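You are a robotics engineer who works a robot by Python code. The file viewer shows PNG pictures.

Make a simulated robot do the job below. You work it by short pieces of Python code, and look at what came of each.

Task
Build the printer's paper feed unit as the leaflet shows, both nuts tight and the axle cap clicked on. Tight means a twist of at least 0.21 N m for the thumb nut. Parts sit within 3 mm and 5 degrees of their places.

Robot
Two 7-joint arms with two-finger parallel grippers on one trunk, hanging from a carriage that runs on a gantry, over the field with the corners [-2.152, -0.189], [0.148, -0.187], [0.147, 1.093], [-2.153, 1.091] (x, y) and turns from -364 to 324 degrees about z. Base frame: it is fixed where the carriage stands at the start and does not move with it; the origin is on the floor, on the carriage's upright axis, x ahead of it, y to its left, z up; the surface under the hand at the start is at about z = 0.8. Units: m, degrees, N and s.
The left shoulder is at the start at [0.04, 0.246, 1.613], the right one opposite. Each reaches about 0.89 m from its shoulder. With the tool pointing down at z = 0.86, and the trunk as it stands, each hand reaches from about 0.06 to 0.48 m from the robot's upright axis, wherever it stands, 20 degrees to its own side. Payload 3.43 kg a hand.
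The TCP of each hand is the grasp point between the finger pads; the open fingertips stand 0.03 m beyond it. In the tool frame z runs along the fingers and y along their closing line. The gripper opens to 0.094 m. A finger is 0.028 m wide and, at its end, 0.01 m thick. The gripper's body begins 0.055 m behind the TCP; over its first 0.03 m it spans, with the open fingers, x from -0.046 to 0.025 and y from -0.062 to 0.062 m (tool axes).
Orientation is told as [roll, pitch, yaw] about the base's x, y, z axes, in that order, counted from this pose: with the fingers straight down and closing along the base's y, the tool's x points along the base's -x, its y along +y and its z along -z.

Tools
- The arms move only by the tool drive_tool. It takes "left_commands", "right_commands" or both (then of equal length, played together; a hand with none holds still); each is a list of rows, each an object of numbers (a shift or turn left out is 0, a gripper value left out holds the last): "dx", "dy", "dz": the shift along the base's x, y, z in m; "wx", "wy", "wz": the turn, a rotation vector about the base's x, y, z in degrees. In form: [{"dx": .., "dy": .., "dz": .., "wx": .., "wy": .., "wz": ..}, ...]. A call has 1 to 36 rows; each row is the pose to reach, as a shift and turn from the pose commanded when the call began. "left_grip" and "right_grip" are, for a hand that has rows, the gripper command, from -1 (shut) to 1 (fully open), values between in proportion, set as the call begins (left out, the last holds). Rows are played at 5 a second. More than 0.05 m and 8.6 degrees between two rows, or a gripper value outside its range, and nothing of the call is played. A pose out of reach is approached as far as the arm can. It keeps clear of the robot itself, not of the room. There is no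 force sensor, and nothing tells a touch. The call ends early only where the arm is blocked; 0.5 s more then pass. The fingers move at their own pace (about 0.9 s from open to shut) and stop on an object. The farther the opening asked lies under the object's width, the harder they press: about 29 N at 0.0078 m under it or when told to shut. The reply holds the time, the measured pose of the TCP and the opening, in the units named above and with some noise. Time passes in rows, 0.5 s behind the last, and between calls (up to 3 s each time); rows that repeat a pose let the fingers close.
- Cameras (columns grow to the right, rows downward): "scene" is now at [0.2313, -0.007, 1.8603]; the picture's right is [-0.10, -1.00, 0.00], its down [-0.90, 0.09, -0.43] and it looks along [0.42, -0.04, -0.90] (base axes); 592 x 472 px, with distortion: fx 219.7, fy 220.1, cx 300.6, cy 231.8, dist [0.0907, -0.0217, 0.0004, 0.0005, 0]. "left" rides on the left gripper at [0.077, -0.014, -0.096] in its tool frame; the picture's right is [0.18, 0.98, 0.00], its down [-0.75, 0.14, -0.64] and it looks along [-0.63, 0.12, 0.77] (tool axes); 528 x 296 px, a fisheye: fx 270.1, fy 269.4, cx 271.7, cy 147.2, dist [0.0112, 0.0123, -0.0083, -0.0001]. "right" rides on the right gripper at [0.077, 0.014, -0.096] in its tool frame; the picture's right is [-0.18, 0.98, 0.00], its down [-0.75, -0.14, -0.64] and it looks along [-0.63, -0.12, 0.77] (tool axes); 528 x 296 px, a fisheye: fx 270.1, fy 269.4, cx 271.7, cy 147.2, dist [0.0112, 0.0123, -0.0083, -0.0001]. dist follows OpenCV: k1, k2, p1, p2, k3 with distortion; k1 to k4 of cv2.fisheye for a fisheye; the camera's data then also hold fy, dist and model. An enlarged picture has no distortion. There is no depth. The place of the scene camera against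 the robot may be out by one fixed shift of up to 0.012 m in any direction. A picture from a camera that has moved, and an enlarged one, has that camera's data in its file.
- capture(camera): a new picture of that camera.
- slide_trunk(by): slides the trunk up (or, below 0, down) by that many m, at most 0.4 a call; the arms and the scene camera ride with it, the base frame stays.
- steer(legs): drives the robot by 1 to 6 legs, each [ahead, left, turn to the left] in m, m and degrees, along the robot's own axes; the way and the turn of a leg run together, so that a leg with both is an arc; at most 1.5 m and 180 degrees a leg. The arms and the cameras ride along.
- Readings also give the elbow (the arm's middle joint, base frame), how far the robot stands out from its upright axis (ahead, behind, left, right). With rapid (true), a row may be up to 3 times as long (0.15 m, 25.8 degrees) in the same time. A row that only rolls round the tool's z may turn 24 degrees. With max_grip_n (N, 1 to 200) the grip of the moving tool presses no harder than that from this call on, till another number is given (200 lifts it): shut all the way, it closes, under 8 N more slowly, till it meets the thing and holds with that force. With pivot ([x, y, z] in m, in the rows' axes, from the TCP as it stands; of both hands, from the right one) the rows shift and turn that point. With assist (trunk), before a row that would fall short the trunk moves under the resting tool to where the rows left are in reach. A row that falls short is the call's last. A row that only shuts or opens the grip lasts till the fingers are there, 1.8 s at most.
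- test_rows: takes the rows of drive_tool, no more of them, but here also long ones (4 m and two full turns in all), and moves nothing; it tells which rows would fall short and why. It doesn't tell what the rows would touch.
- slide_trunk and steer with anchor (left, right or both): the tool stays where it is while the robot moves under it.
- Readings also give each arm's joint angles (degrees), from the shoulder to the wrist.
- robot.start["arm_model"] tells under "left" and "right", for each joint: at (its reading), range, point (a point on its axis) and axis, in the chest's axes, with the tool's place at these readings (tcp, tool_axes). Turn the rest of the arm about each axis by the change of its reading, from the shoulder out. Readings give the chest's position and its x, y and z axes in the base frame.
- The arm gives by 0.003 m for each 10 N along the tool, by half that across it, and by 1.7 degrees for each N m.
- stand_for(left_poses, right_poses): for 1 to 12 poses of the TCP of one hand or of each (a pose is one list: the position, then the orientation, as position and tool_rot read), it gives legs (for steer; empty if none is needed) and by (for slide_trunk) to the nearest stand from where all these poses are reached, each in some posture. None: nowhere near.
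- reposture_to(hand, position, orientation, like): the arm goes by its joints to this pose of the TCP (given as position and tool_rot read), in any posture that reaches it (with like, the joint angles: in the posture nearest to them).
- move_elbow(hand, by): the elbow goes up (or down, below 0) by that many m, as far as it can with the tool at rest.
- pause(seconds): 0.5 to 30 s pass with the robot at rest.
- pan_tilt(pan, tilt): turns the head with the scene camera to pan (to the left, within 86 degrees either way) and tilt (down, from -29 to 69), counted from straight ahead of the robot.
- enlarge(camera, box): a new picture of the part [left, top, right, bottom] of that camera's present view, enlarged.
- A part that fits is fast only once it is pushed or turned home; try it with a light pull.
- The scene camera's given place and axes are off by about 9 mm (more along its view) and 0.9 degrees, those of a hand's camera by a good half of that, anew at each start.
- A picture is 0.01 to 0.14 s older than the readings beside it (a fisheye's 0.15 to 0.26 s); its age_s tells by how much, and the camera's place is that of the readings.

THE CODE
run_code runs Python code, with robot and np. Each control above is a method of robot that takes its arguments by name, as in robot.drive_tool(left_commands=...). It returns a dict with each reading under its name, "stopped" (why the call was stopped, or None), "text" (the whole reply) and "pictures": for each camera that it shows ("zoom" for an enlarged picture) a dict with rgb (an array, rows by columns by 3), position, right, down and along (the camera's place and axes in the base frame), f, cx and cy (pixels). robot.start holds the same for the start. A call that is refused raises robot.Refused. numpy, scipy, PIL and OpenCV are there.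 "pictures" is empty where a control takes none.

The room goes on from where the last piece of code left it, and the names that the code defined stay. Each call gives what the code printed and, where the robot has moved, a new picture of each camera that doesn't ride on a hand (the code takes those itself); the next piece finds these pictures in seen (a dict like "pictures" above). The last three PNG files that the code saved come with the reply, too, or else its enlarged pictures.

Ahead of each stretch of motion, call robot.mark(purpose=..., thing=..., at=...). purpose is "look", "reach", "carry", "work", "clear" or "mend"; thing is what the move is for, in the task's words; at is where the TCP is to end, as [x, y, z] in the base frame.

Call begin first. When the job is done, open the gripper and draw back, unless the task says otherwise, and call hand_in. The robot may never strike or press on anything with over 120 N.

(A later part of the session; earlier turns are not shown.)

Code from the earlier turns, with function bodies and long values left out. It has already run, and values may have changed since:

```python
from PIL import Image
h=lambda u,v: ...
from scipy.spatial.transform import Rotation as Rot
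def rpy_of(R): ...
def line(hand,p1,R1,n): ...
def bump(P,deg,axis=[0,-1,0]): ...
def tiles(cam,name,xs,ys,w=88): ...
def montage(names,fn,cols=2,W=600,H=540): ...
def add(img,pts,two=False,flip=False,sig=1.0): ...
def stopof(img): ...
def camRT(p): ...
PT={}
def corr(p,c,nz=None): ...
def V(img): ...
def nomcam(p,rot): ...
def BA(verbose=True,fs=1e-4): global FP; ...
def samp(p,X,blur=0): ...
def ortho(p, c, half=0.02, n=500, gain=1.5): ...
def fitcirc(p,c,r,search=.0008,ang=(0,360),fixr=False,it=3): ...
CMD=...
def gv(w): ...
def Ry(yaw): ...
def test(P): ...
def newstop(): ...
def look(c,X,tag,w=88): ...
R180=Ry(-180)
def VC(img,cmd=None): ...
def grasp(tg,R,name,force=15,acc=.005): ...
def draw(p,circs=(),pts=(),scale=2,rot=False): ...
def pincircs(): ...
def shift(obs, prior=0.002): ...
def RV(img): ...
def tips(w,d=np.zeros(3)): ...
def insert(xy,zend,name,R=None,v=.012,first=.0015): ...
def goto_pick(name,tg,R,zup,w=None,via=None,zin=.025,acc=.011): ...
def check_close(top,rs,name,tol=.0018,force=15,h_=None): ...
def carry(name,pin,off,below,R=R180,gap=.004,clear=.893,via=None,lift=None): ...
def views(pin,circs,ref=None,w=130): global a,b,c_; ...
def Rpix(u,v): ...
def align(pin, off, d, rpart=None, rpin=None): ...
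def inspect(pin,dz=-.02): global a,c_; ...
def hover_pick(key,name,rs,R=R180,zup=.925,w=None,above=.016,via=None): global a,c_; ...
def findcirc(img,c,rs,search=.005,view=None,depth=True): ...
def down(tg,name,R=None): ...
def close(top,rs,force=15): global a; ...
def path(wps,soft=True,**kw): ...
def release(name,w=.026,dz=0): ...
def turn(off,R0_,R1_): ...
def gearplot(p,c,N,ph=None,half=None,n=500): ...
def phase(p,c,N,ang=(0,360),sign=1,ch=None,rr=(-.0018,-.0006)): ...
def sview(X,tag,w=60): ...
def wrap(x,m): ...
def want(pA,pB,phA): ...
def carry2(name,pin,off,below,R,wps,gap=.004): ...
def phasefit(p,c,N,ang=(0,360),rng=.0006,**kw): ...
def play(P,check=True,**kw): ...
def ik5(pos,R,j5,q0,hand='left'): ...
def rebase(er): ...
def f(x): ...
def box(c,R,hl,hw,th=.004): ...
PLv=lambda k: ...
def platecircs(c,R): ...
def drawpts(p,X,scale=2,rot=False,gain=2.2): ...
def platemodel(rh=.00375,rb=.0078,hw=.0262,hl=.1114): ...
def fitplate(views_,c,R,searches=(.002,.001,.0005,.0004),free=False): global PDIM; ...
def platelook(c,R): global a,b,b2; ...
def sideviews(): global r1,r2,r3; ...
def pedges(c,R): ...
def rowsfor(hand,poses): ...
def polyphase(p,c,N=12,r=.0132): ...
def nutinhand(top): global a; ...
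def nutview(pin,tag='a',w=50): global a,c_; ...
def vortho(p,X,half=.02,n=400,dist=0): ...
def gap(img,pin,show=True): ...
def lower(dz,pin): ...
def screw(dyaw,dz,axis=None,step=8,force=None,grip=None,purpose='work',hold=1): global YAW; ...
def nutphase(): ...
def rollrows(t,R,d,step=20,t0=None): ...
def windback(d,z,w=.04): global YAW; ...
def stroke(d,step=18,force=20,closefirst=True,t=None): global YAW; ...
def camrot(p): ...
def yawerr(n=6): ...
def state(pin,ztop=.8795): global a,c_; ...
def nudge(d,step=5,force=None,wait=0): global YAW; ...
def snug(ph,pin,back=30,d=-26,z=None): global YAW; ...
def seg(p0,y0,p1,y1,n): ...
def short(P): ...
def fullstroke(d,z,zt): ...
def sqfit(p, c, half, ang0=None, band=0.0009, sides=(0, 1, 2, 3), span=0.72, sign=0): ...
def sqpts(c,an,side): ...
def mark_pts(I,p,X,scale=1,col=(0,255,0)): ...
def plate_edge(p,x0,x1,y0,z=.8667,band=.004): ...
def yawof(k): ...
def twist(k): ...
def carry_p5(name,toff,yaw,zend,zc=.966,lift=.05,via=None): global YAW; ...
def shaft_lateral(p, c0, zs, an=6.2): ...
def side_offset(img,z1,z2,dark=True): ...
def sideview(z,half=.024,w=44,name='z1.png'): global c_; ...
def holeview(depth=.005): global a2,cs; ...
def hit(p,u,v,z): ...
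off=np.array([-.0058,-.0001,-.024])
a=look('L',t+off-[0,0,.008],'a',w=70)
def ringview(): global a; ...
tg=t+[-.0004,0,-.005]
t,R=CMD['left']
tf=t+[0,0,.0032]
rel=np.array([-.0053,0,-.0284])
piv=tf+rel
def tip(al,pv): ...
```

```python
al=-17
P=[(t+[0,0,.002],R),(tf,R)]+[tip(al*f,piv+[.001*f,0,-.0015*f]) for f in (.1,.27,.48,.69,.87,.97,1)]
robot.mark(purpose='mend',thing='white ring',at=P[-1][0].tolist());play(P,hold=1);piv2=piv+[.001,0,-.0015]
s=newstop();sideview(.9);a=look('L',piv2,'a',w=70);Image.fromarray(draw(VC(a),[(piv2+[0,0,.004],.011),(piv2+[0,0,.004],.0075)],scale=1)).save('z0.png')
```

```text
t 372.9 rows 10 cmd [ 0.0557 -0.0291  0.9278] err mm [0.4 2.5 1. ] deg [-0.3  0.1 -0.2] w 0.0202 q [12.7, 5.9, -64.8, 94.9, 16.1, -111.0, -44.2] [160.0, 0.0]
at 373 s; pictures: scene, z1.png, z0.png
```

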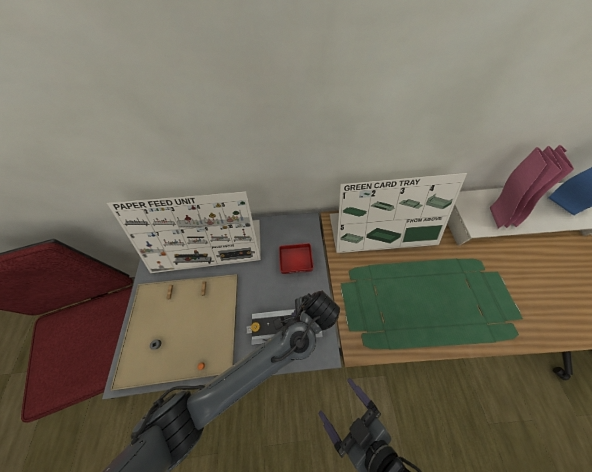

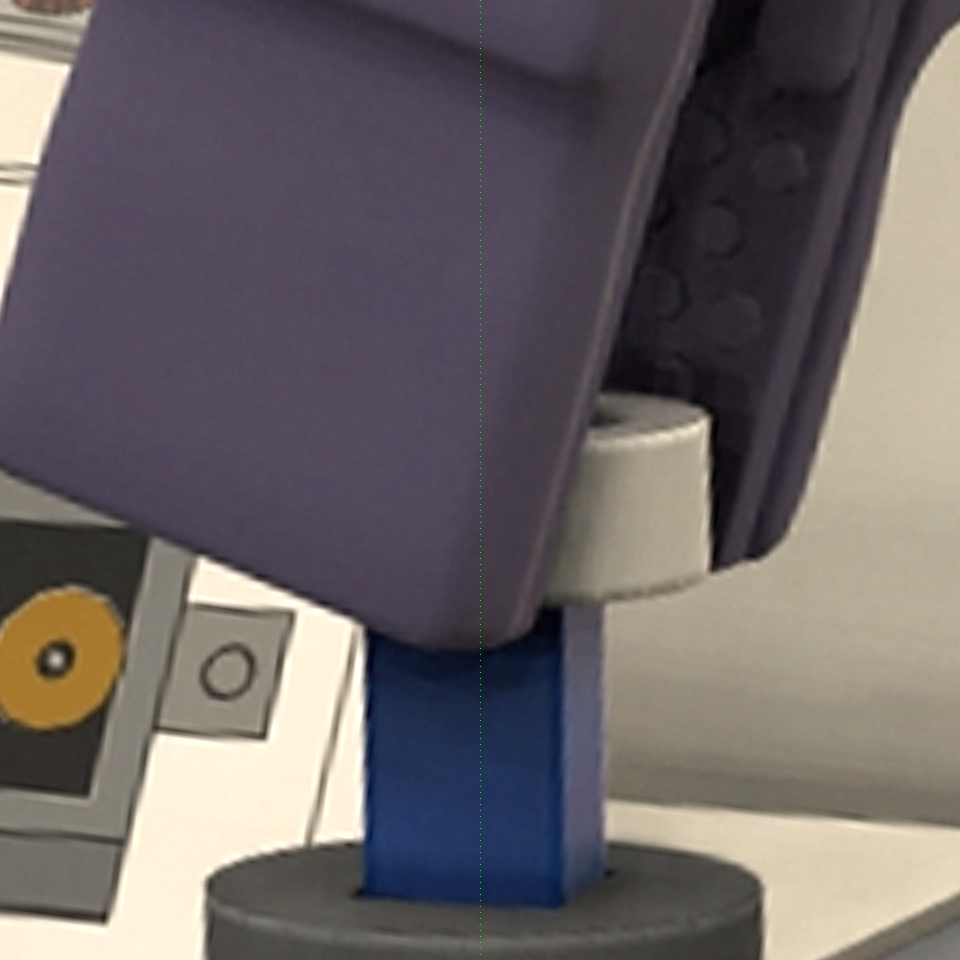

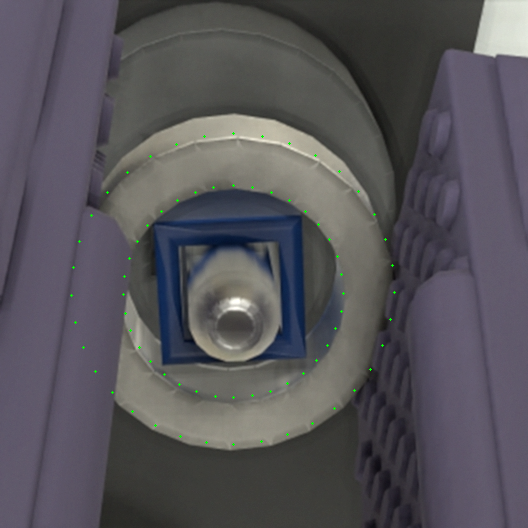

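```python
t,R=CMD['left'];tg=t-[0,0,.0132]
robot.mark(purpose='carry',thing='white ring',at=tg.tolist())
play([(t-[0,0,.0132*f],R) for f in (.12,.35,.62,.85,1)],hold=1)
s=newstop();sideview(.892,name='z0.png')
```

```text
t 374.2 rows 6 cmd [ 0.0557 -0.0291  0.9146] err mm [-1.   1.5  1.6] deg [-0.3  0.1 -0.2] w 0.0202 q [12.2, 5.5, -64.6, 92.8, 15.9, -108.9, -44.2] [170.0, 0.0]
at 374 s; pictures: scene, z0.png
```

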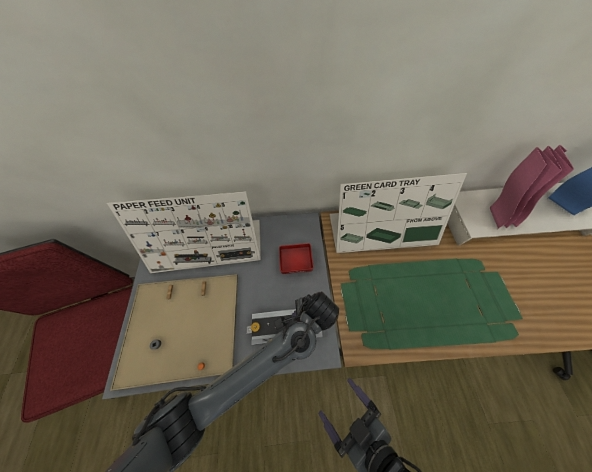

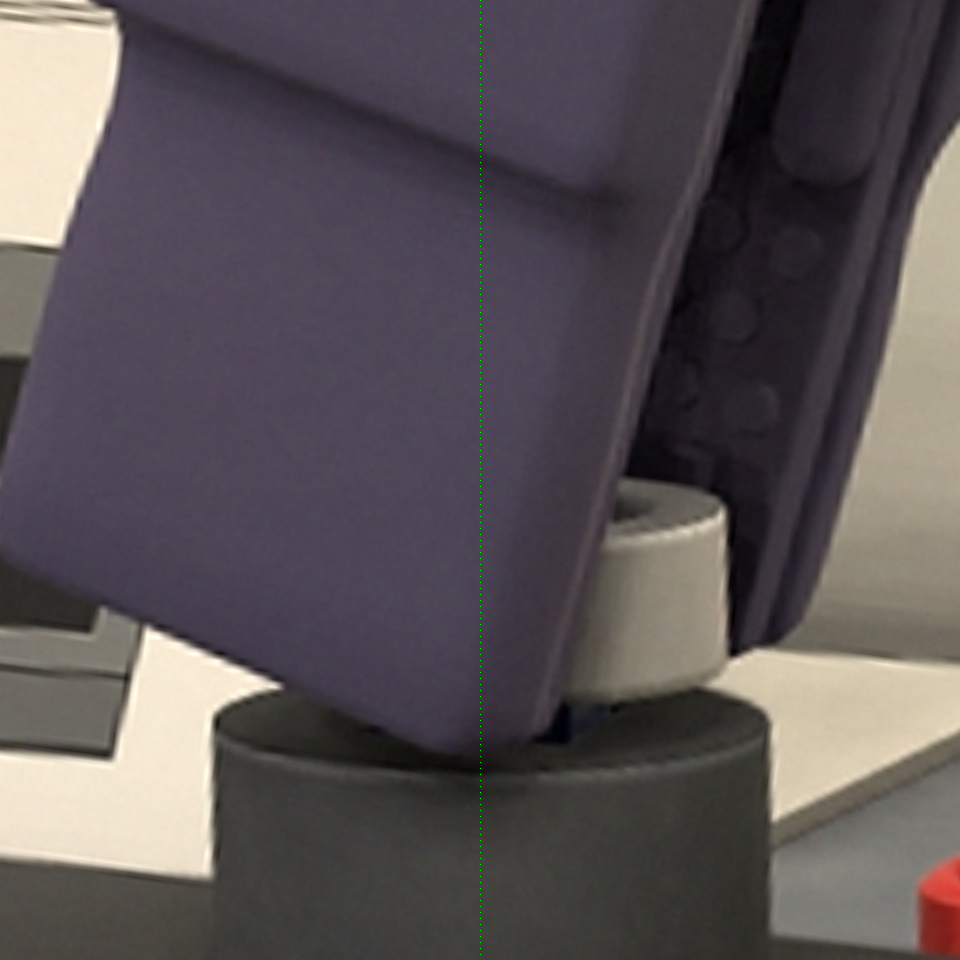

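```python
release('white ring',.044)
s=newstop();sideview(.895,name='z0.png')
X=np.array([.0589,-.0291,.9025]);a=look('L',X,'a',w=60);I=ortho(VC(a),X,.012,960,gain=2.0);Image.fromarray(I).save('z1.png')
cs_,an_,sd_=sqfit(VC(a),X,.005,12)
b=look('L',[.09,-.02,.867],'b',w=200);print(plate_edge(VC(b),.07,.11,.0025),plate_edge(VC(b),.07,.11,-.049))
```

```text
square c [ 0.059  -0.0294] normal 12.9 side 10.06 inl 0.75
(np.float64(0.0036), np.float64(0.2), np.float64(0.87)) (np.float64(-0.0483), np.float64(0.13), np.float64(1.0))
at 375 s; pictures: scene, z0.png, z1.png
```

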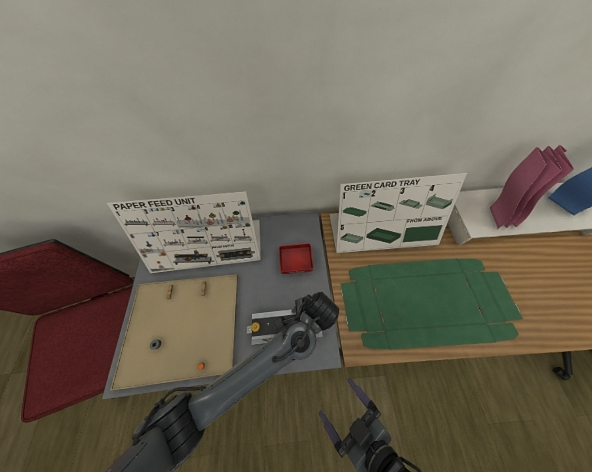

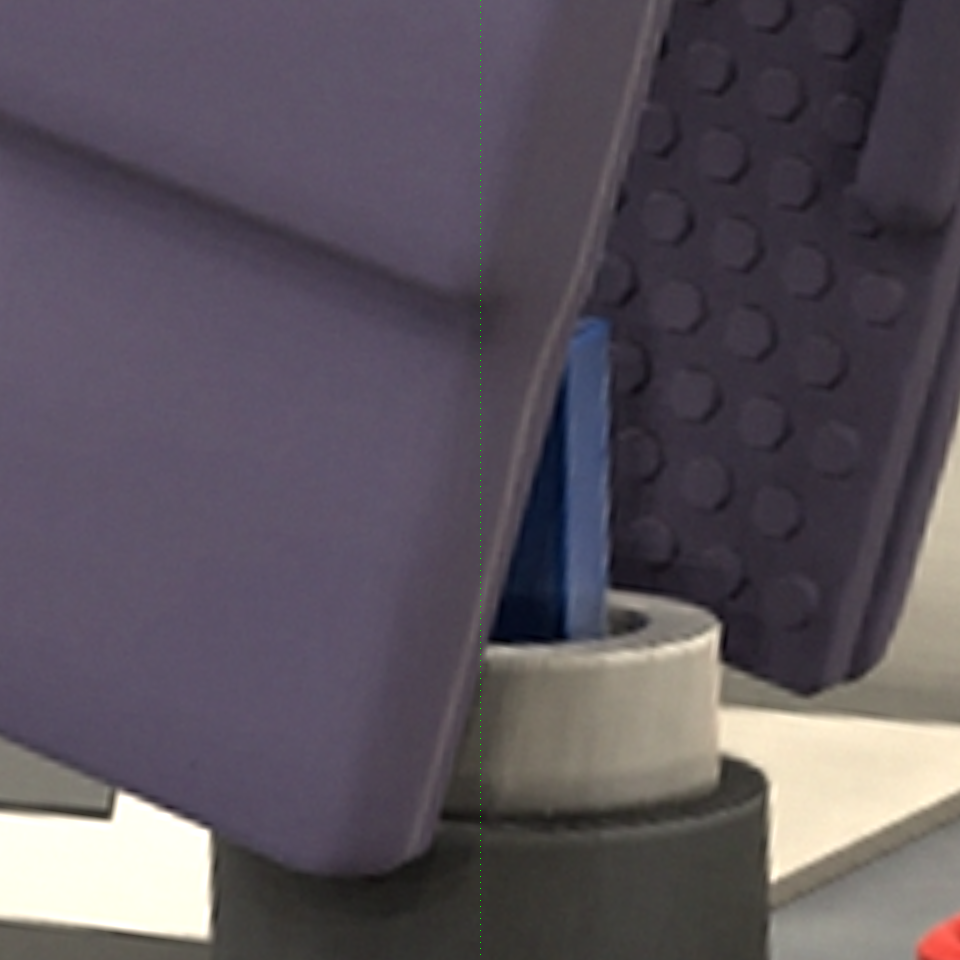

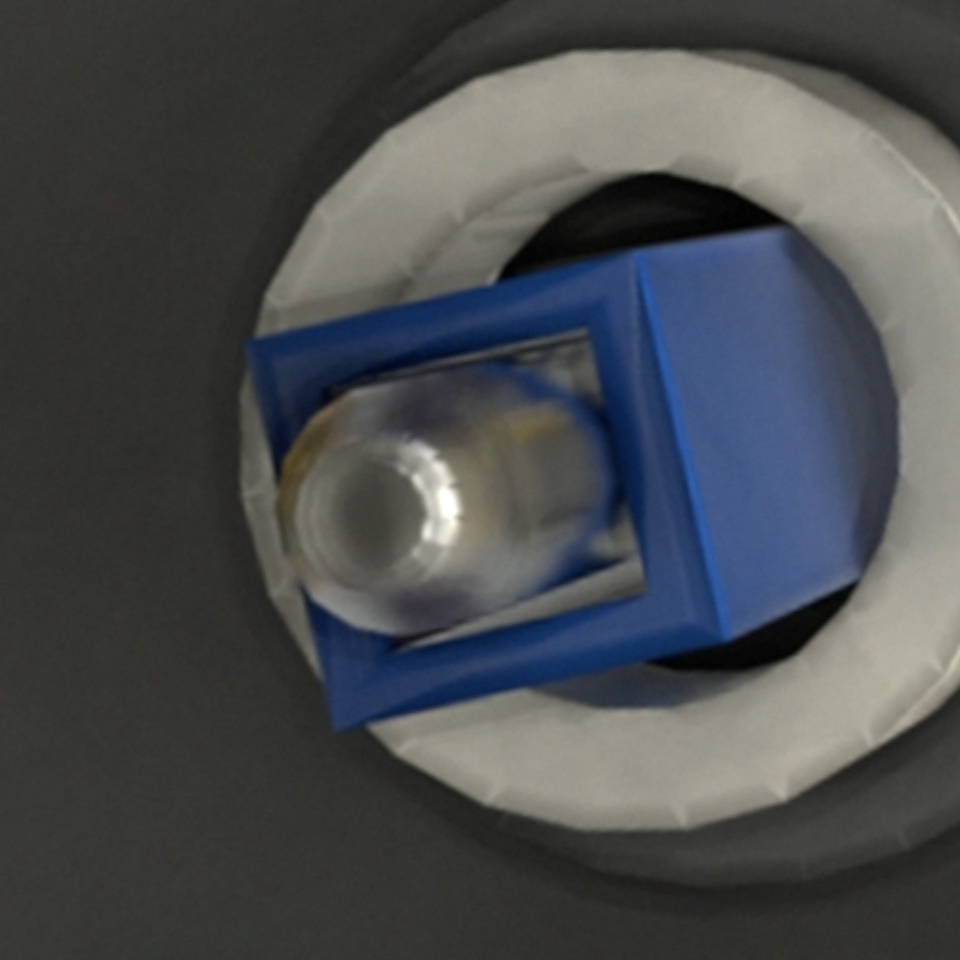

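```python
SH=12.8
t,R=CMD['left'];yp=-177.1;H=np.r_[PT['rol2'][:2]+[.0008,-.001],PT['rol2'][2]+.046]
Rh=Rot.from_euler('y',-7,degrees=True).as_matrix()@R180
wps=[(t+[.004,0,.038],Rh),([.16,-.035,.955],R180),([.4,-.025,.93],Ry(yp)),(H+[0,0,.026],Ry(yp)),(H,Ry(yp))]
P=path(wps,v=.044,acc=.010,rad=.02);print(len(P),short(P))
if short(P)=='ok':
    robot.mark(purpose='reach',thing='grey roller',at=H.tolist());play(P,hold=2);YAW=yp
    s=newstop();a=look('L',PT['rol2'],'a');sideview(.888,half=.028,w=60)
    c=findcirc(a,PT['rol2']-[0,0,.001],[.0139]);cs,an,side=sqfit(VC(a),c,.0053,15.7);print((c-PT['rol2'])*1000,(cs-PT['rol2'])*1000)
    Image.fromarray(mark_pts(draw(VC(a),[(c,.0139)],scale=1),VC(a),sqpts(cs,an,side))).save('z0.png')
```

```text
19 ok
t 379.3 rows 21 cmd [ 0.5346 -0.0113  0.8673] err mm [1.1 0.9 0.2] deg [-0.1  0.1 -0.1] w 0.0439 q [-6.7, -5.2, 38.4, 98.0, 13.8, -89.9, -140.3] [110.0, -360.0]
  circ [ 0.5341 -0.0118  0.8203] D 28.07 q 0.88
  by size [ 0.5348 -0.0117  0.8216]
  square c [ 0.534  -0.0118] normal 16.5 side 10.78 inl 1.0
[ 0.3136 -1.4863 -1.    ] [ 0.1953 -1.4897 -1.    ]
at 379 s; pictures: scene, z1.png, z0.png
```

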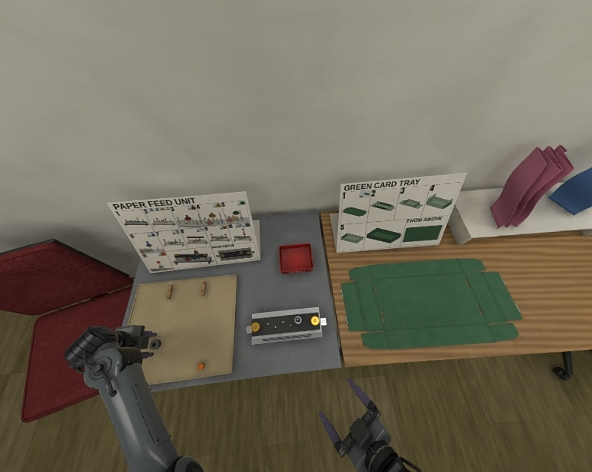

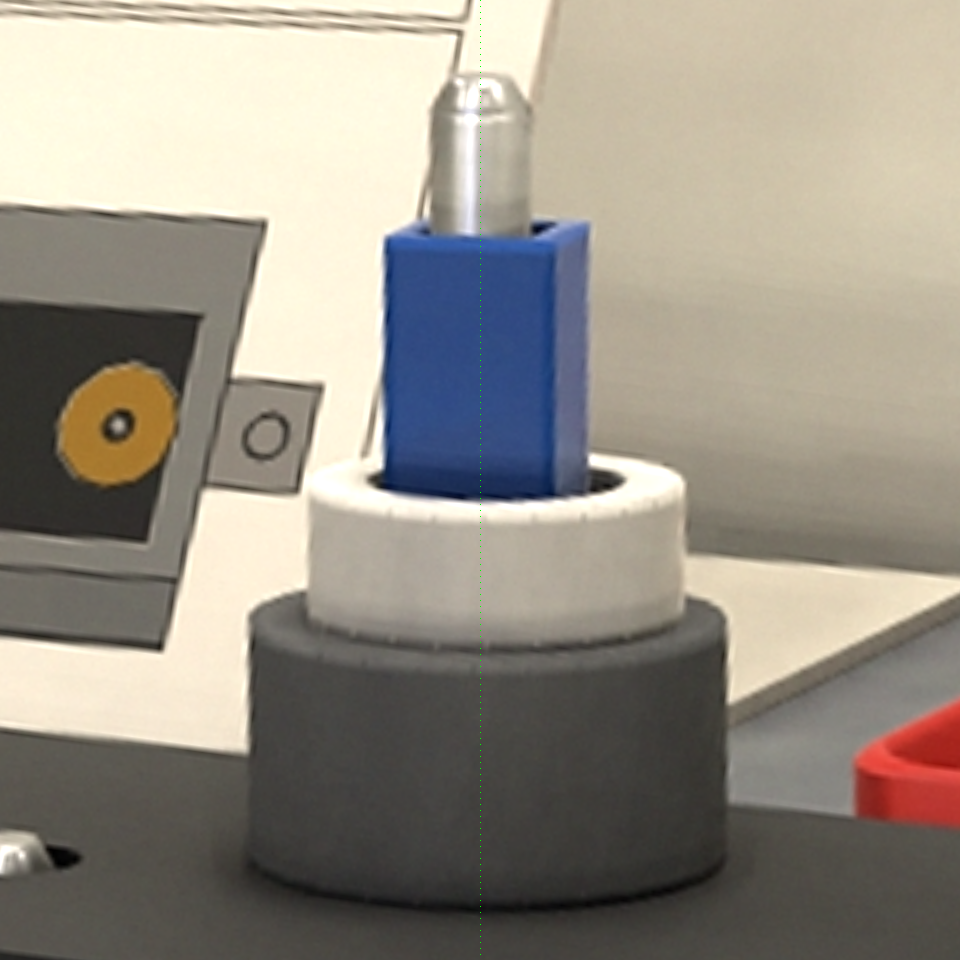

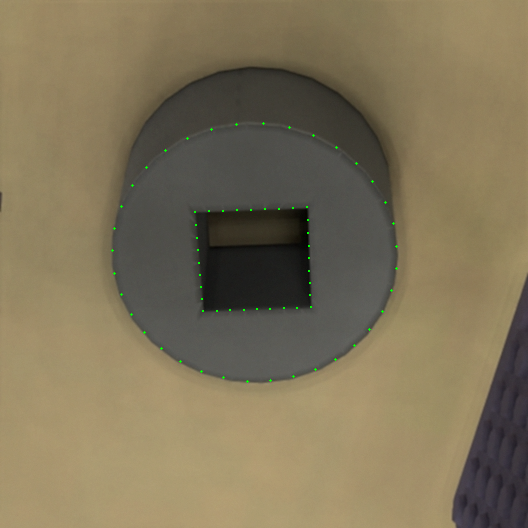

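```python
down([.5345,-.0117,.8405],'grey roller')
off=check_close(.8207,[.0139],'grey roller',force=18)
s=newstop();t=CMD['left'][0];a=look('L',t+off,'a');c=findcirc(a,t+off,[.0139],.001);cs,an,side=sqfit(VC(a),c,.0053,16.5);print((cs-t)*1000,(an-YAW)%90)
ROFF=Ry(YAW).T@(cs-t);RAN=(an-YAW)%90
```

```text
t 381.0 rows 8 cmd [ 0.5345 -0.0117  0.8405] err mm [-0.3  2.   1.9] deg [-0.1  0.1 -0.1] w 0.0439 q [-5.6, -5.7, 39.7, 93.4, 12.7, -85.6, -140.4] [170.0, -360.0]
  circ [ 0.5344 -0.0124  0.8207] D 27.72 q 0.81
  by size [ 0.5343 -0.0125  0.8204]
before [ -0.06  -0.75 -19.8 ]
t 382.4 rows 1 cmd [ 0.5345 -0.0117  0.8405] err mm [-0.3  2.1  1.8] deg [-0.1  0.1 -0.1] w 0.0264 q [-5.6, -5.7, 39.7, 93.4, 12.7, -85.6, -140.4] [170.0, -360.0]
  circ [ 0.5345 -0.0115  0.8207] D 27.7 q 0.6
  by size [ 0.5342 -0.0116  0.8203]
held [ -0.02   0.18 -19.8 ]
  circ [ 0.5345 -0.0115  0.8207] D 27.69 q 0.61
  by size [ 0.5342 -0.0116  0.8203]
  square c [ 0.5345 -0.0115] normal 16.9 side 10.73 inl 0.9
[ -0.0033   0.1463 -19.8   ] 14.032797842691338
at 382 s; pictures: scene, z0.png
```

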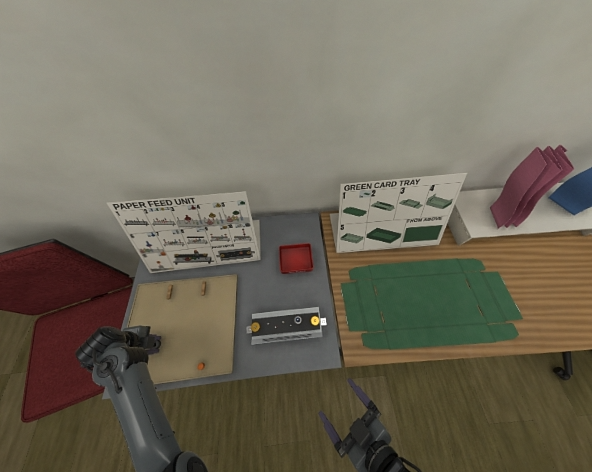

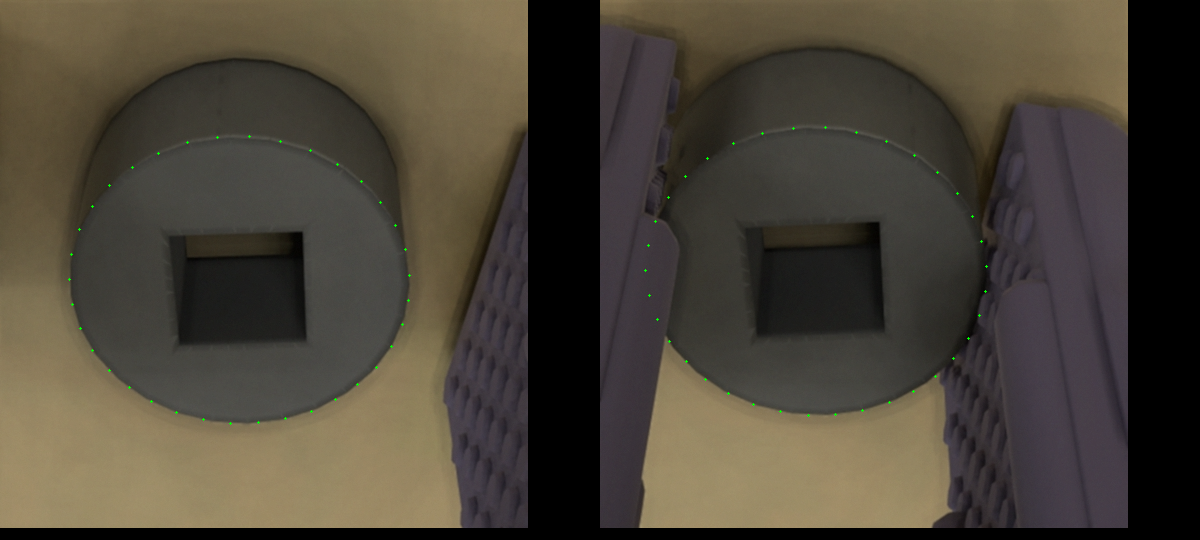

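```python
D0=np.array([.0591-PT['p5'][0],-.0292-PT['p5'][1],-.001])
off=carry_p5('grey roller',ROFF,-181.2,.9384,zc=.968,via=[([.36,-.03,.935],Ry(-180))])
def rollerview(z=.9062):
    global a,cs
    s=newstop();sideview(z);t=CMD['left'][0]
    a=look('L',t+off-[0,0,.008],'b',w=64);p=VC(a);cs,an,side=sqfit(p,t+off,.0053,12.8);print((cs-t)*1000)
    I=draw(p,[(np.r_[cs[:2],.9112],.002)],scale=2);I=mark_pts(I,p,sqpts(cs,an,side),2);I=mark_pts(I,p,sqpts(np.r_[cs[:2],.9026],an,.01),2,(255,0,0));I=mark_pts(I,p,sqpts(np.r_[cs[:2],.888],an,.01),2,(255,255,0));Image.fromarray(np.clip(I*1.4,0,255).astype(np.uint8)).save('z0.png')
rollerview()
```

```text
21 ok [[0.1179, -0.0359, 0.9663], [0.0878, -0.0325, 0.9672], [0.0644, -0.0299, 0.9663], [0.0591, -0.0293, 0.9519], [0.0591, -0.0293, 0.9418], [0.0591, -0.0293, 0.9392], [0.0591, -0.0293, 0.9384]]
t 386.9 rows 22 cmd [ 0.0591 -0.0293  0.9384] err mm [ 0.3  3.  -0.2] deg [-0.3  0.1  0.3] w 0.0264 q [-0.5, 5.7, -49.6, 105.2, 17.6, -100.8, -59.0] [150.0, -30.0]
  square c [ 0.0591 -0.0294] normal 12.8 side 10.65 inl 0.67
[  0.0281  -0.0407 -19.8   ]
at 387 s; pictures: scene, z1.png, z0.png
```

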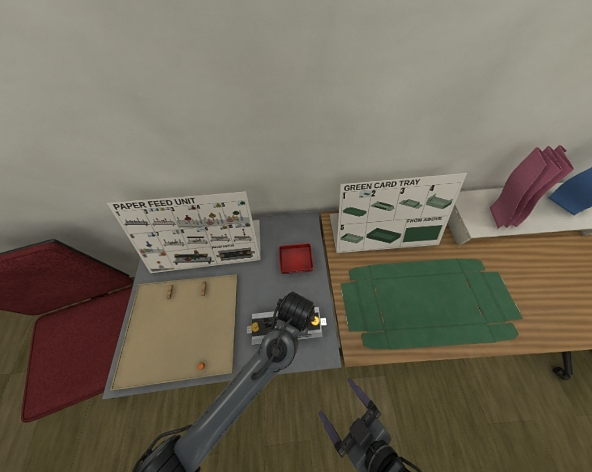

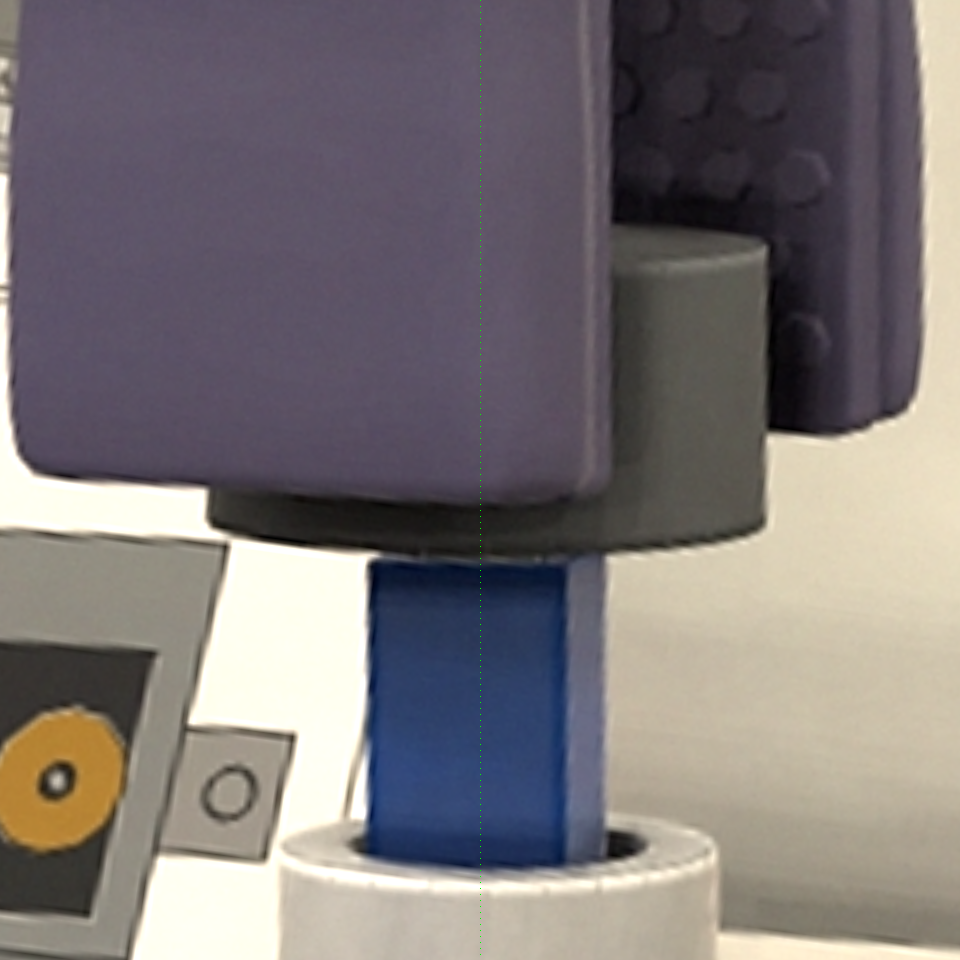

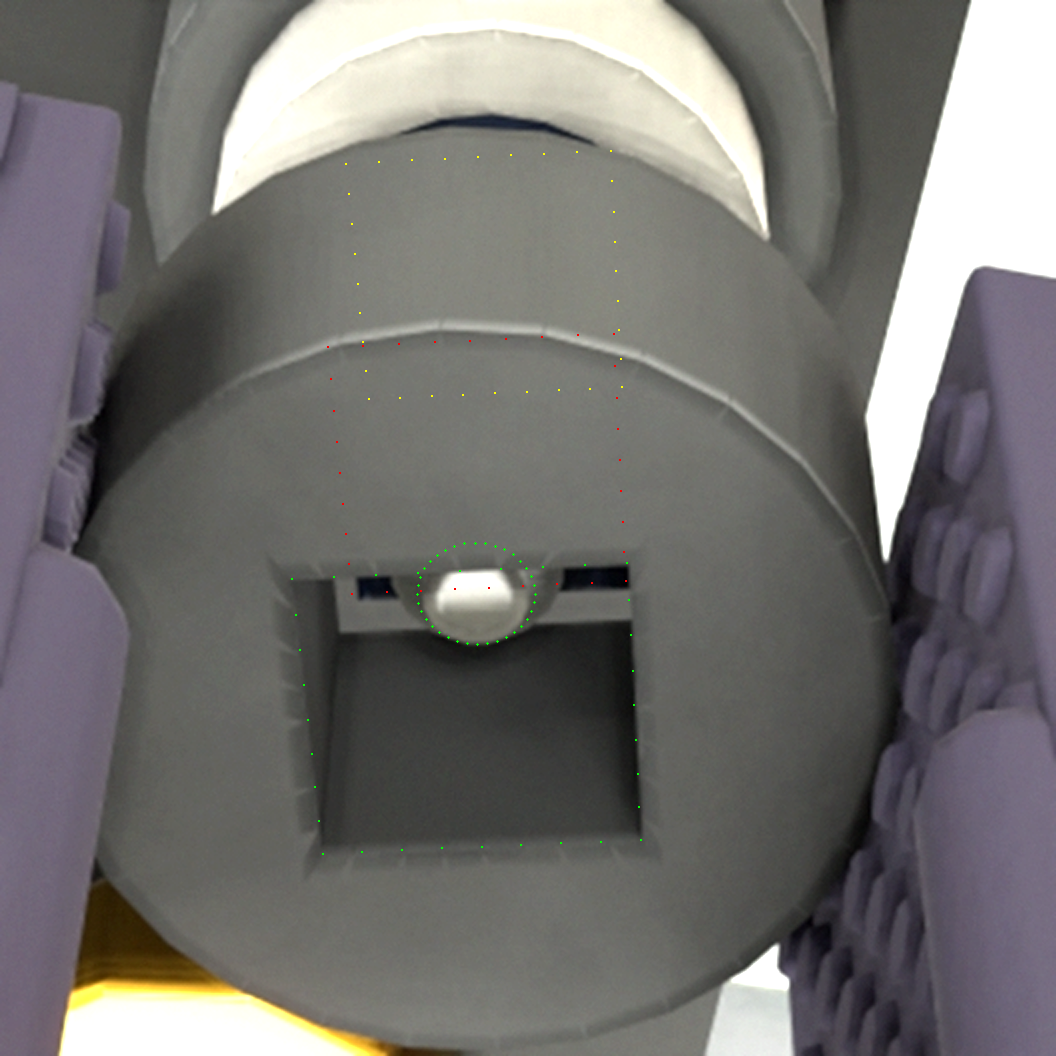

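```python
t,R=CMD['left']
robot.mark(purpose='carry',thing='grey roller',at=[float(t[0]),float(t[1]),.9222])
play([(t-[0,.0001,d_],R) for d_ in (.0012,.0028,.0042)],hold=1)
rollerview()
```

```text
t 387.8 rows 4 cmd [ 0.0591 -0.0294  0.9342] err mm [-0.4  2.8  4.2] deg [-0.3  0.1  0.3] w 0.0264 q [-0.6, 5.6, -49.5, 105.0, 17.6, -100.6, -59.0] [160.0, -30.0]
  square c [ 0.0592 -0.0296] normal 12.6 side 10.39 inl 0.65
[  0.1424  -0.1463 -19.8   ]
at 388 s; pictures: scene, z1.png, z0.png
```

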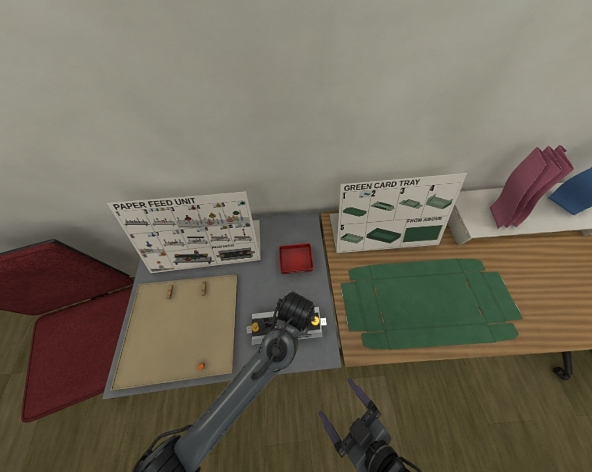

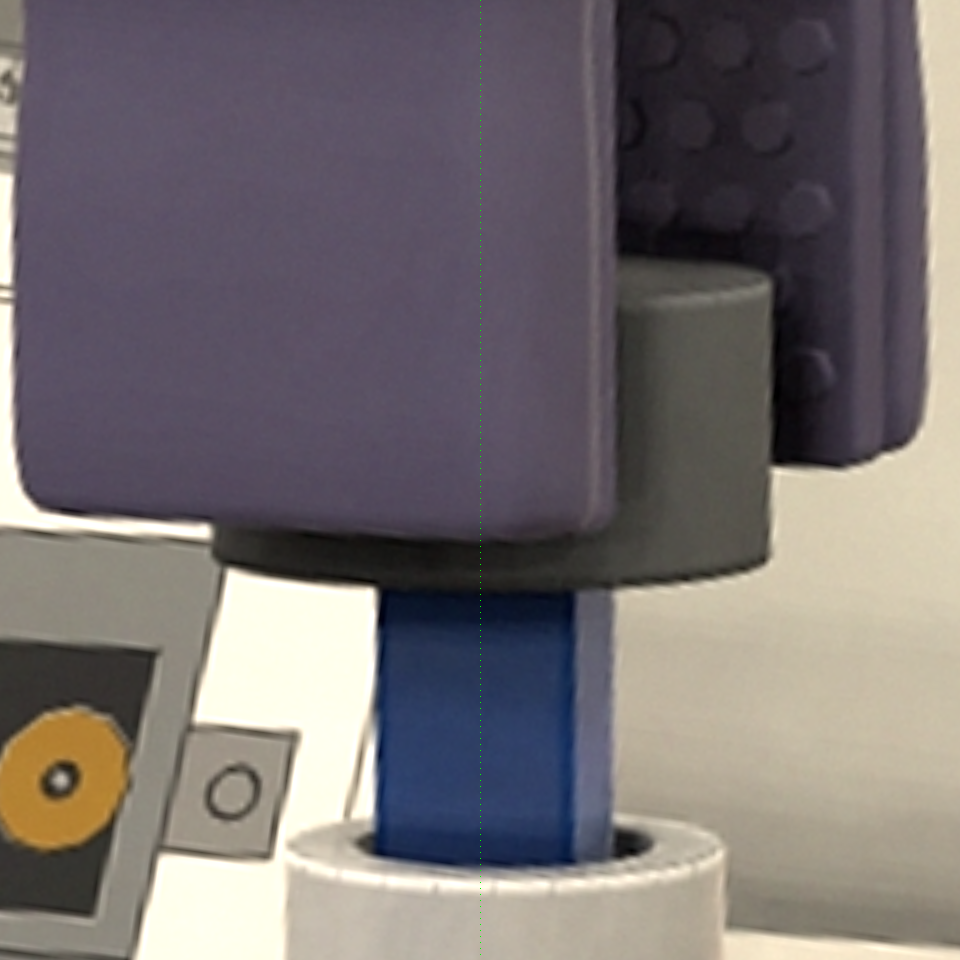

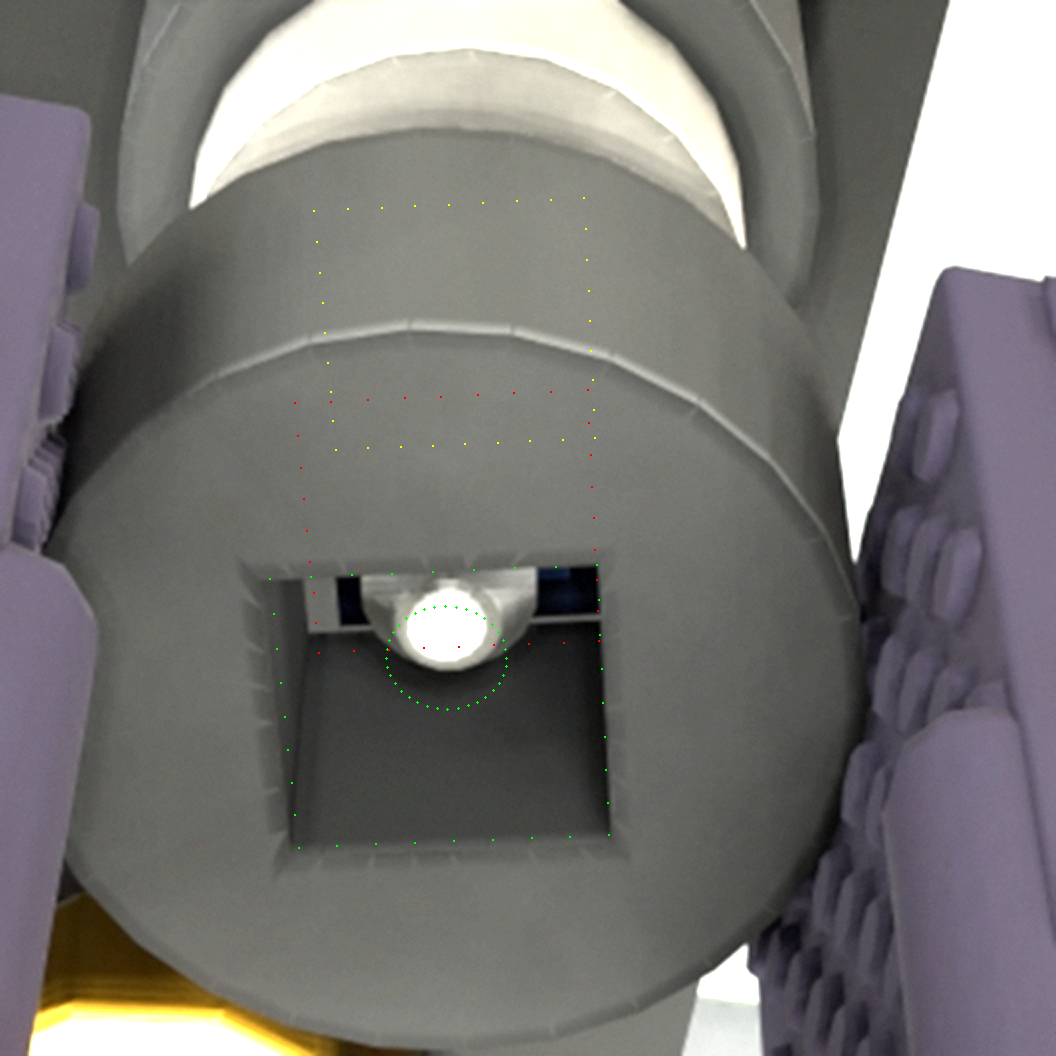

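```python
t,R=CMD['left'];xy=t[:2]+[.00015,-.0007]
robot.mark(purpose='mend',thing='grey roller',at=[*xy.tolist(),float(t[2])])
P=[(np.r_[t[:2]*.6+xy*.4,t[2]+.0017],R),(np.r_[xy,t[2]+.0019],R),(np.r_[xy,t[2]+.0012],R),(np.r_[xy,t[2]],R)]
play(P,hold=1);rollerview()
```

```text
t 388.9 rows 5 cmd [ 0.0592 -0.0301  0.9342] err mm [0.2 1.4 0.6] deg [-0.3  0.1  0.3] w 0.0264 q [-0.7, 5.5, -49.2, 104.6, 17.5, -100.1, -59.3] [160.0, -30.0]
  square c [ 0.0594 -0.0303] normal 12.7 side 10.38 inl 0.65
[  0.155   -0.1452 -19.8   ]
at 389 s; pictures: scene, z1.png, z0.png
```

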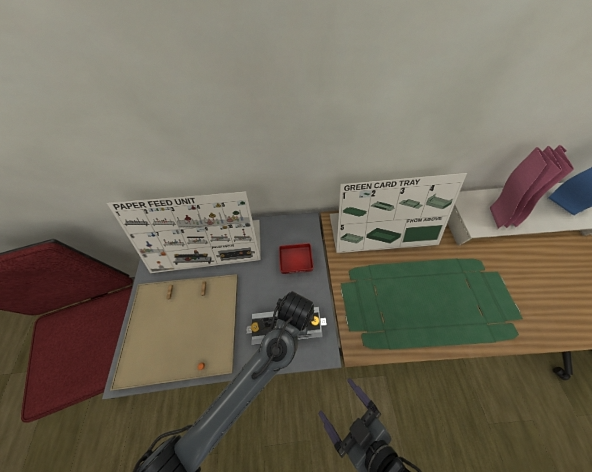

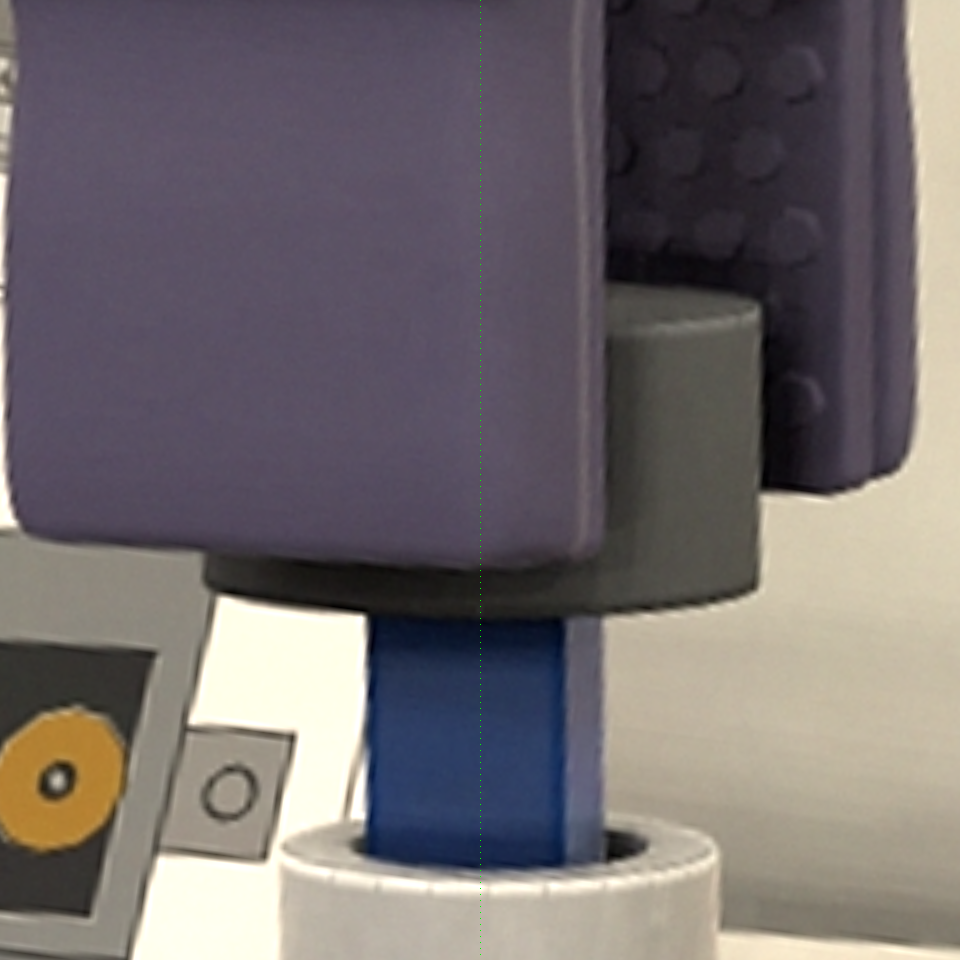

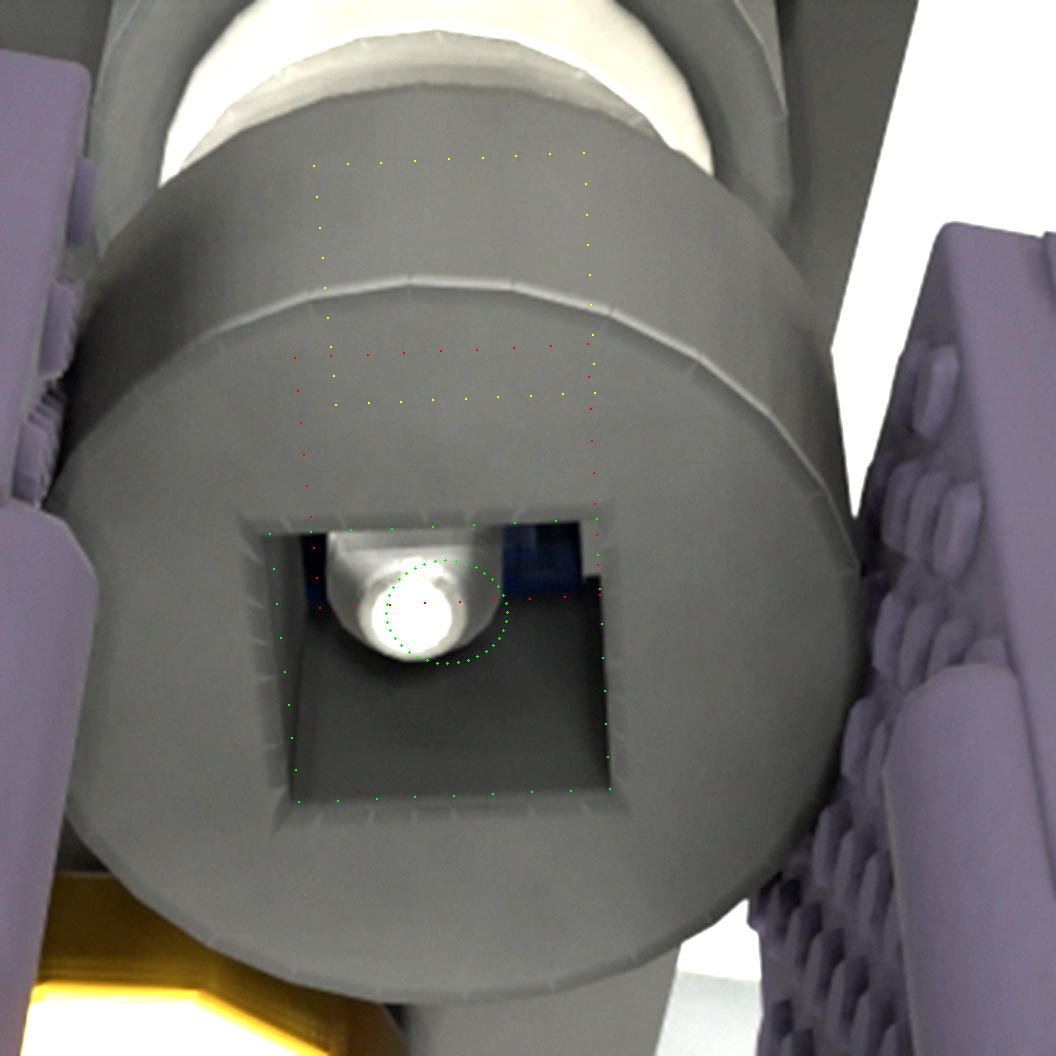

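```python
t,R=CMD['left'];xy=t[:2]+[-.0002,.0005]
robot.mark(purpose='carry',thing='grey roller',at=[*xy.tolist(),.9212])
play([(np.r_[xy,t[2]-d_],R) for d_ in (.0015,.0045,.008,.011,.013)],hold=1)
s=newstop();sideview(.895,name='z0.png')
t,R=CMD['left'];C=PT['cap']+[0,0,.022]
for yp in (-180,-210,-240,-270,-150,-120,-90):
    A=[(t+[0,0,.03],R)]+seg(t+[0,0,.03],YAW,[.3,-.03,.95],(YAW+yp)/2,3)+seg([.3,-.03,.95],(YAW+yp)/2,C+[0,0,.04],yp,4)+[(C,Ry(yp))]
    print(yp,short(A))
```

```text
t 390.2 rows 6 cmd [ 0.059  -0.0296  0.9212] err mm [1.  1.8 2.6] deg [-0.2  0.2  0.2] w 0.0264 q [-1.3, 5.2, -48.6, 102.9, 17.2, -98.3, -59.8] [160.0, -270.0]
-180  row 8, 9 (row 8: the arm would meet the robot's body; short by 0.006 m and 0.0 degrees; another posture of the arm reaches the last pose; with
-210  row 8, 9 (row 8: the arm would meet the robot's body; short by 0.01 m and 1.0 degrees; another posture of the arm reaches the last pose; with 
-240  row 8, 9 (row 8: the arm would meet the robot's body; short by 0.019 m and 4.0 degrees; another posture of the arm reaches the last pose; with
-270  row 8 (row 8: the arm would meet the robot's body; short by 0.035 m and 11.0 degrees; another posture of the arm reaches the last pose; with a
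-150  row 9 (row 9: the arm would meet the robot's body; short by 0.04 m and 0.0 degrees; another posture of the arm reaches the last pose; with ass
-120  row 9 (row 9: the arm would meet the robot's body; short by 0.038 m and 0.0 degrees; another posture of the arm reaches the last pose; with as
-90  row 9 (row 9: the arm would meet the robot's body; short by 0.035 m and 0.0 degrees; another posture of the arm reaches the last pose; with as
at 390 s; pictures: scene, z0.png
```

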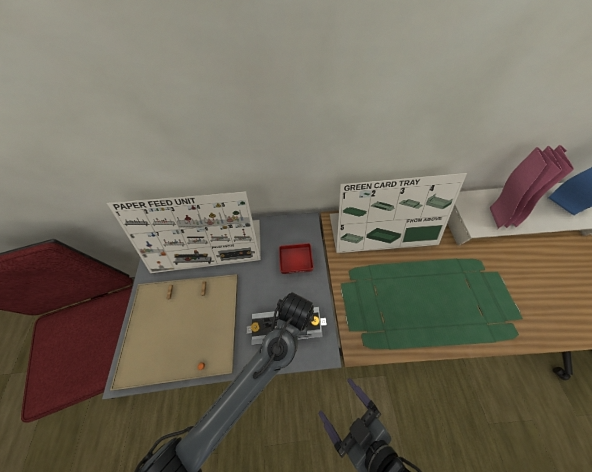

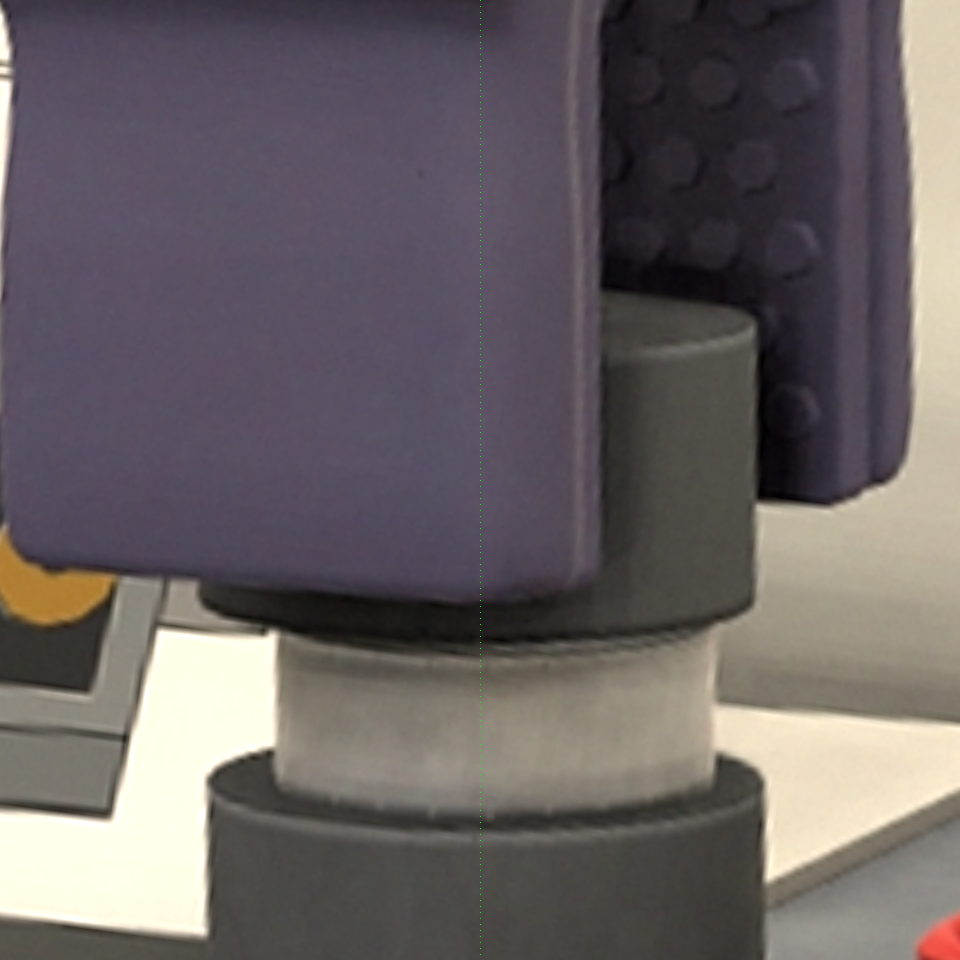

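```python
t,R=CMD['left']
for back in (.052,.065):
    C=PT['cap']+[0,-back,.022];W=np.r_[C[:2],.885];X5=np.array([.059,-.029-back,.94])
    A=[(t+[0,0,.03],R)]+seg(t+[0,0,.03],YAW,[.25,-.02,.945],-180,3)+seg([.25,-.02,.945],-180,W,-180,4)+[(C,R180),(C+[0,0,.05],R180)]+seg(C+[0,0,.05],-180,[.25,-.02-back,.95],-180,4)+seg([.25,-.02-back,.95],-180,X5+[0,0,.028],-180,4)+[(X5,R180),(X5-[0,0,.018],R180)]
    print(back,short(A))
print(robot.stand_for(left_poses=[[*(PT['cap']+[0,0,.022]).tolist(),0,0,180],[.059,-.029,.94,0,0,180]])['text'])
```

```text
0.052 ok
0.065 ok
legs: []
by: 0.0
at 390 s; pictures: scene
```

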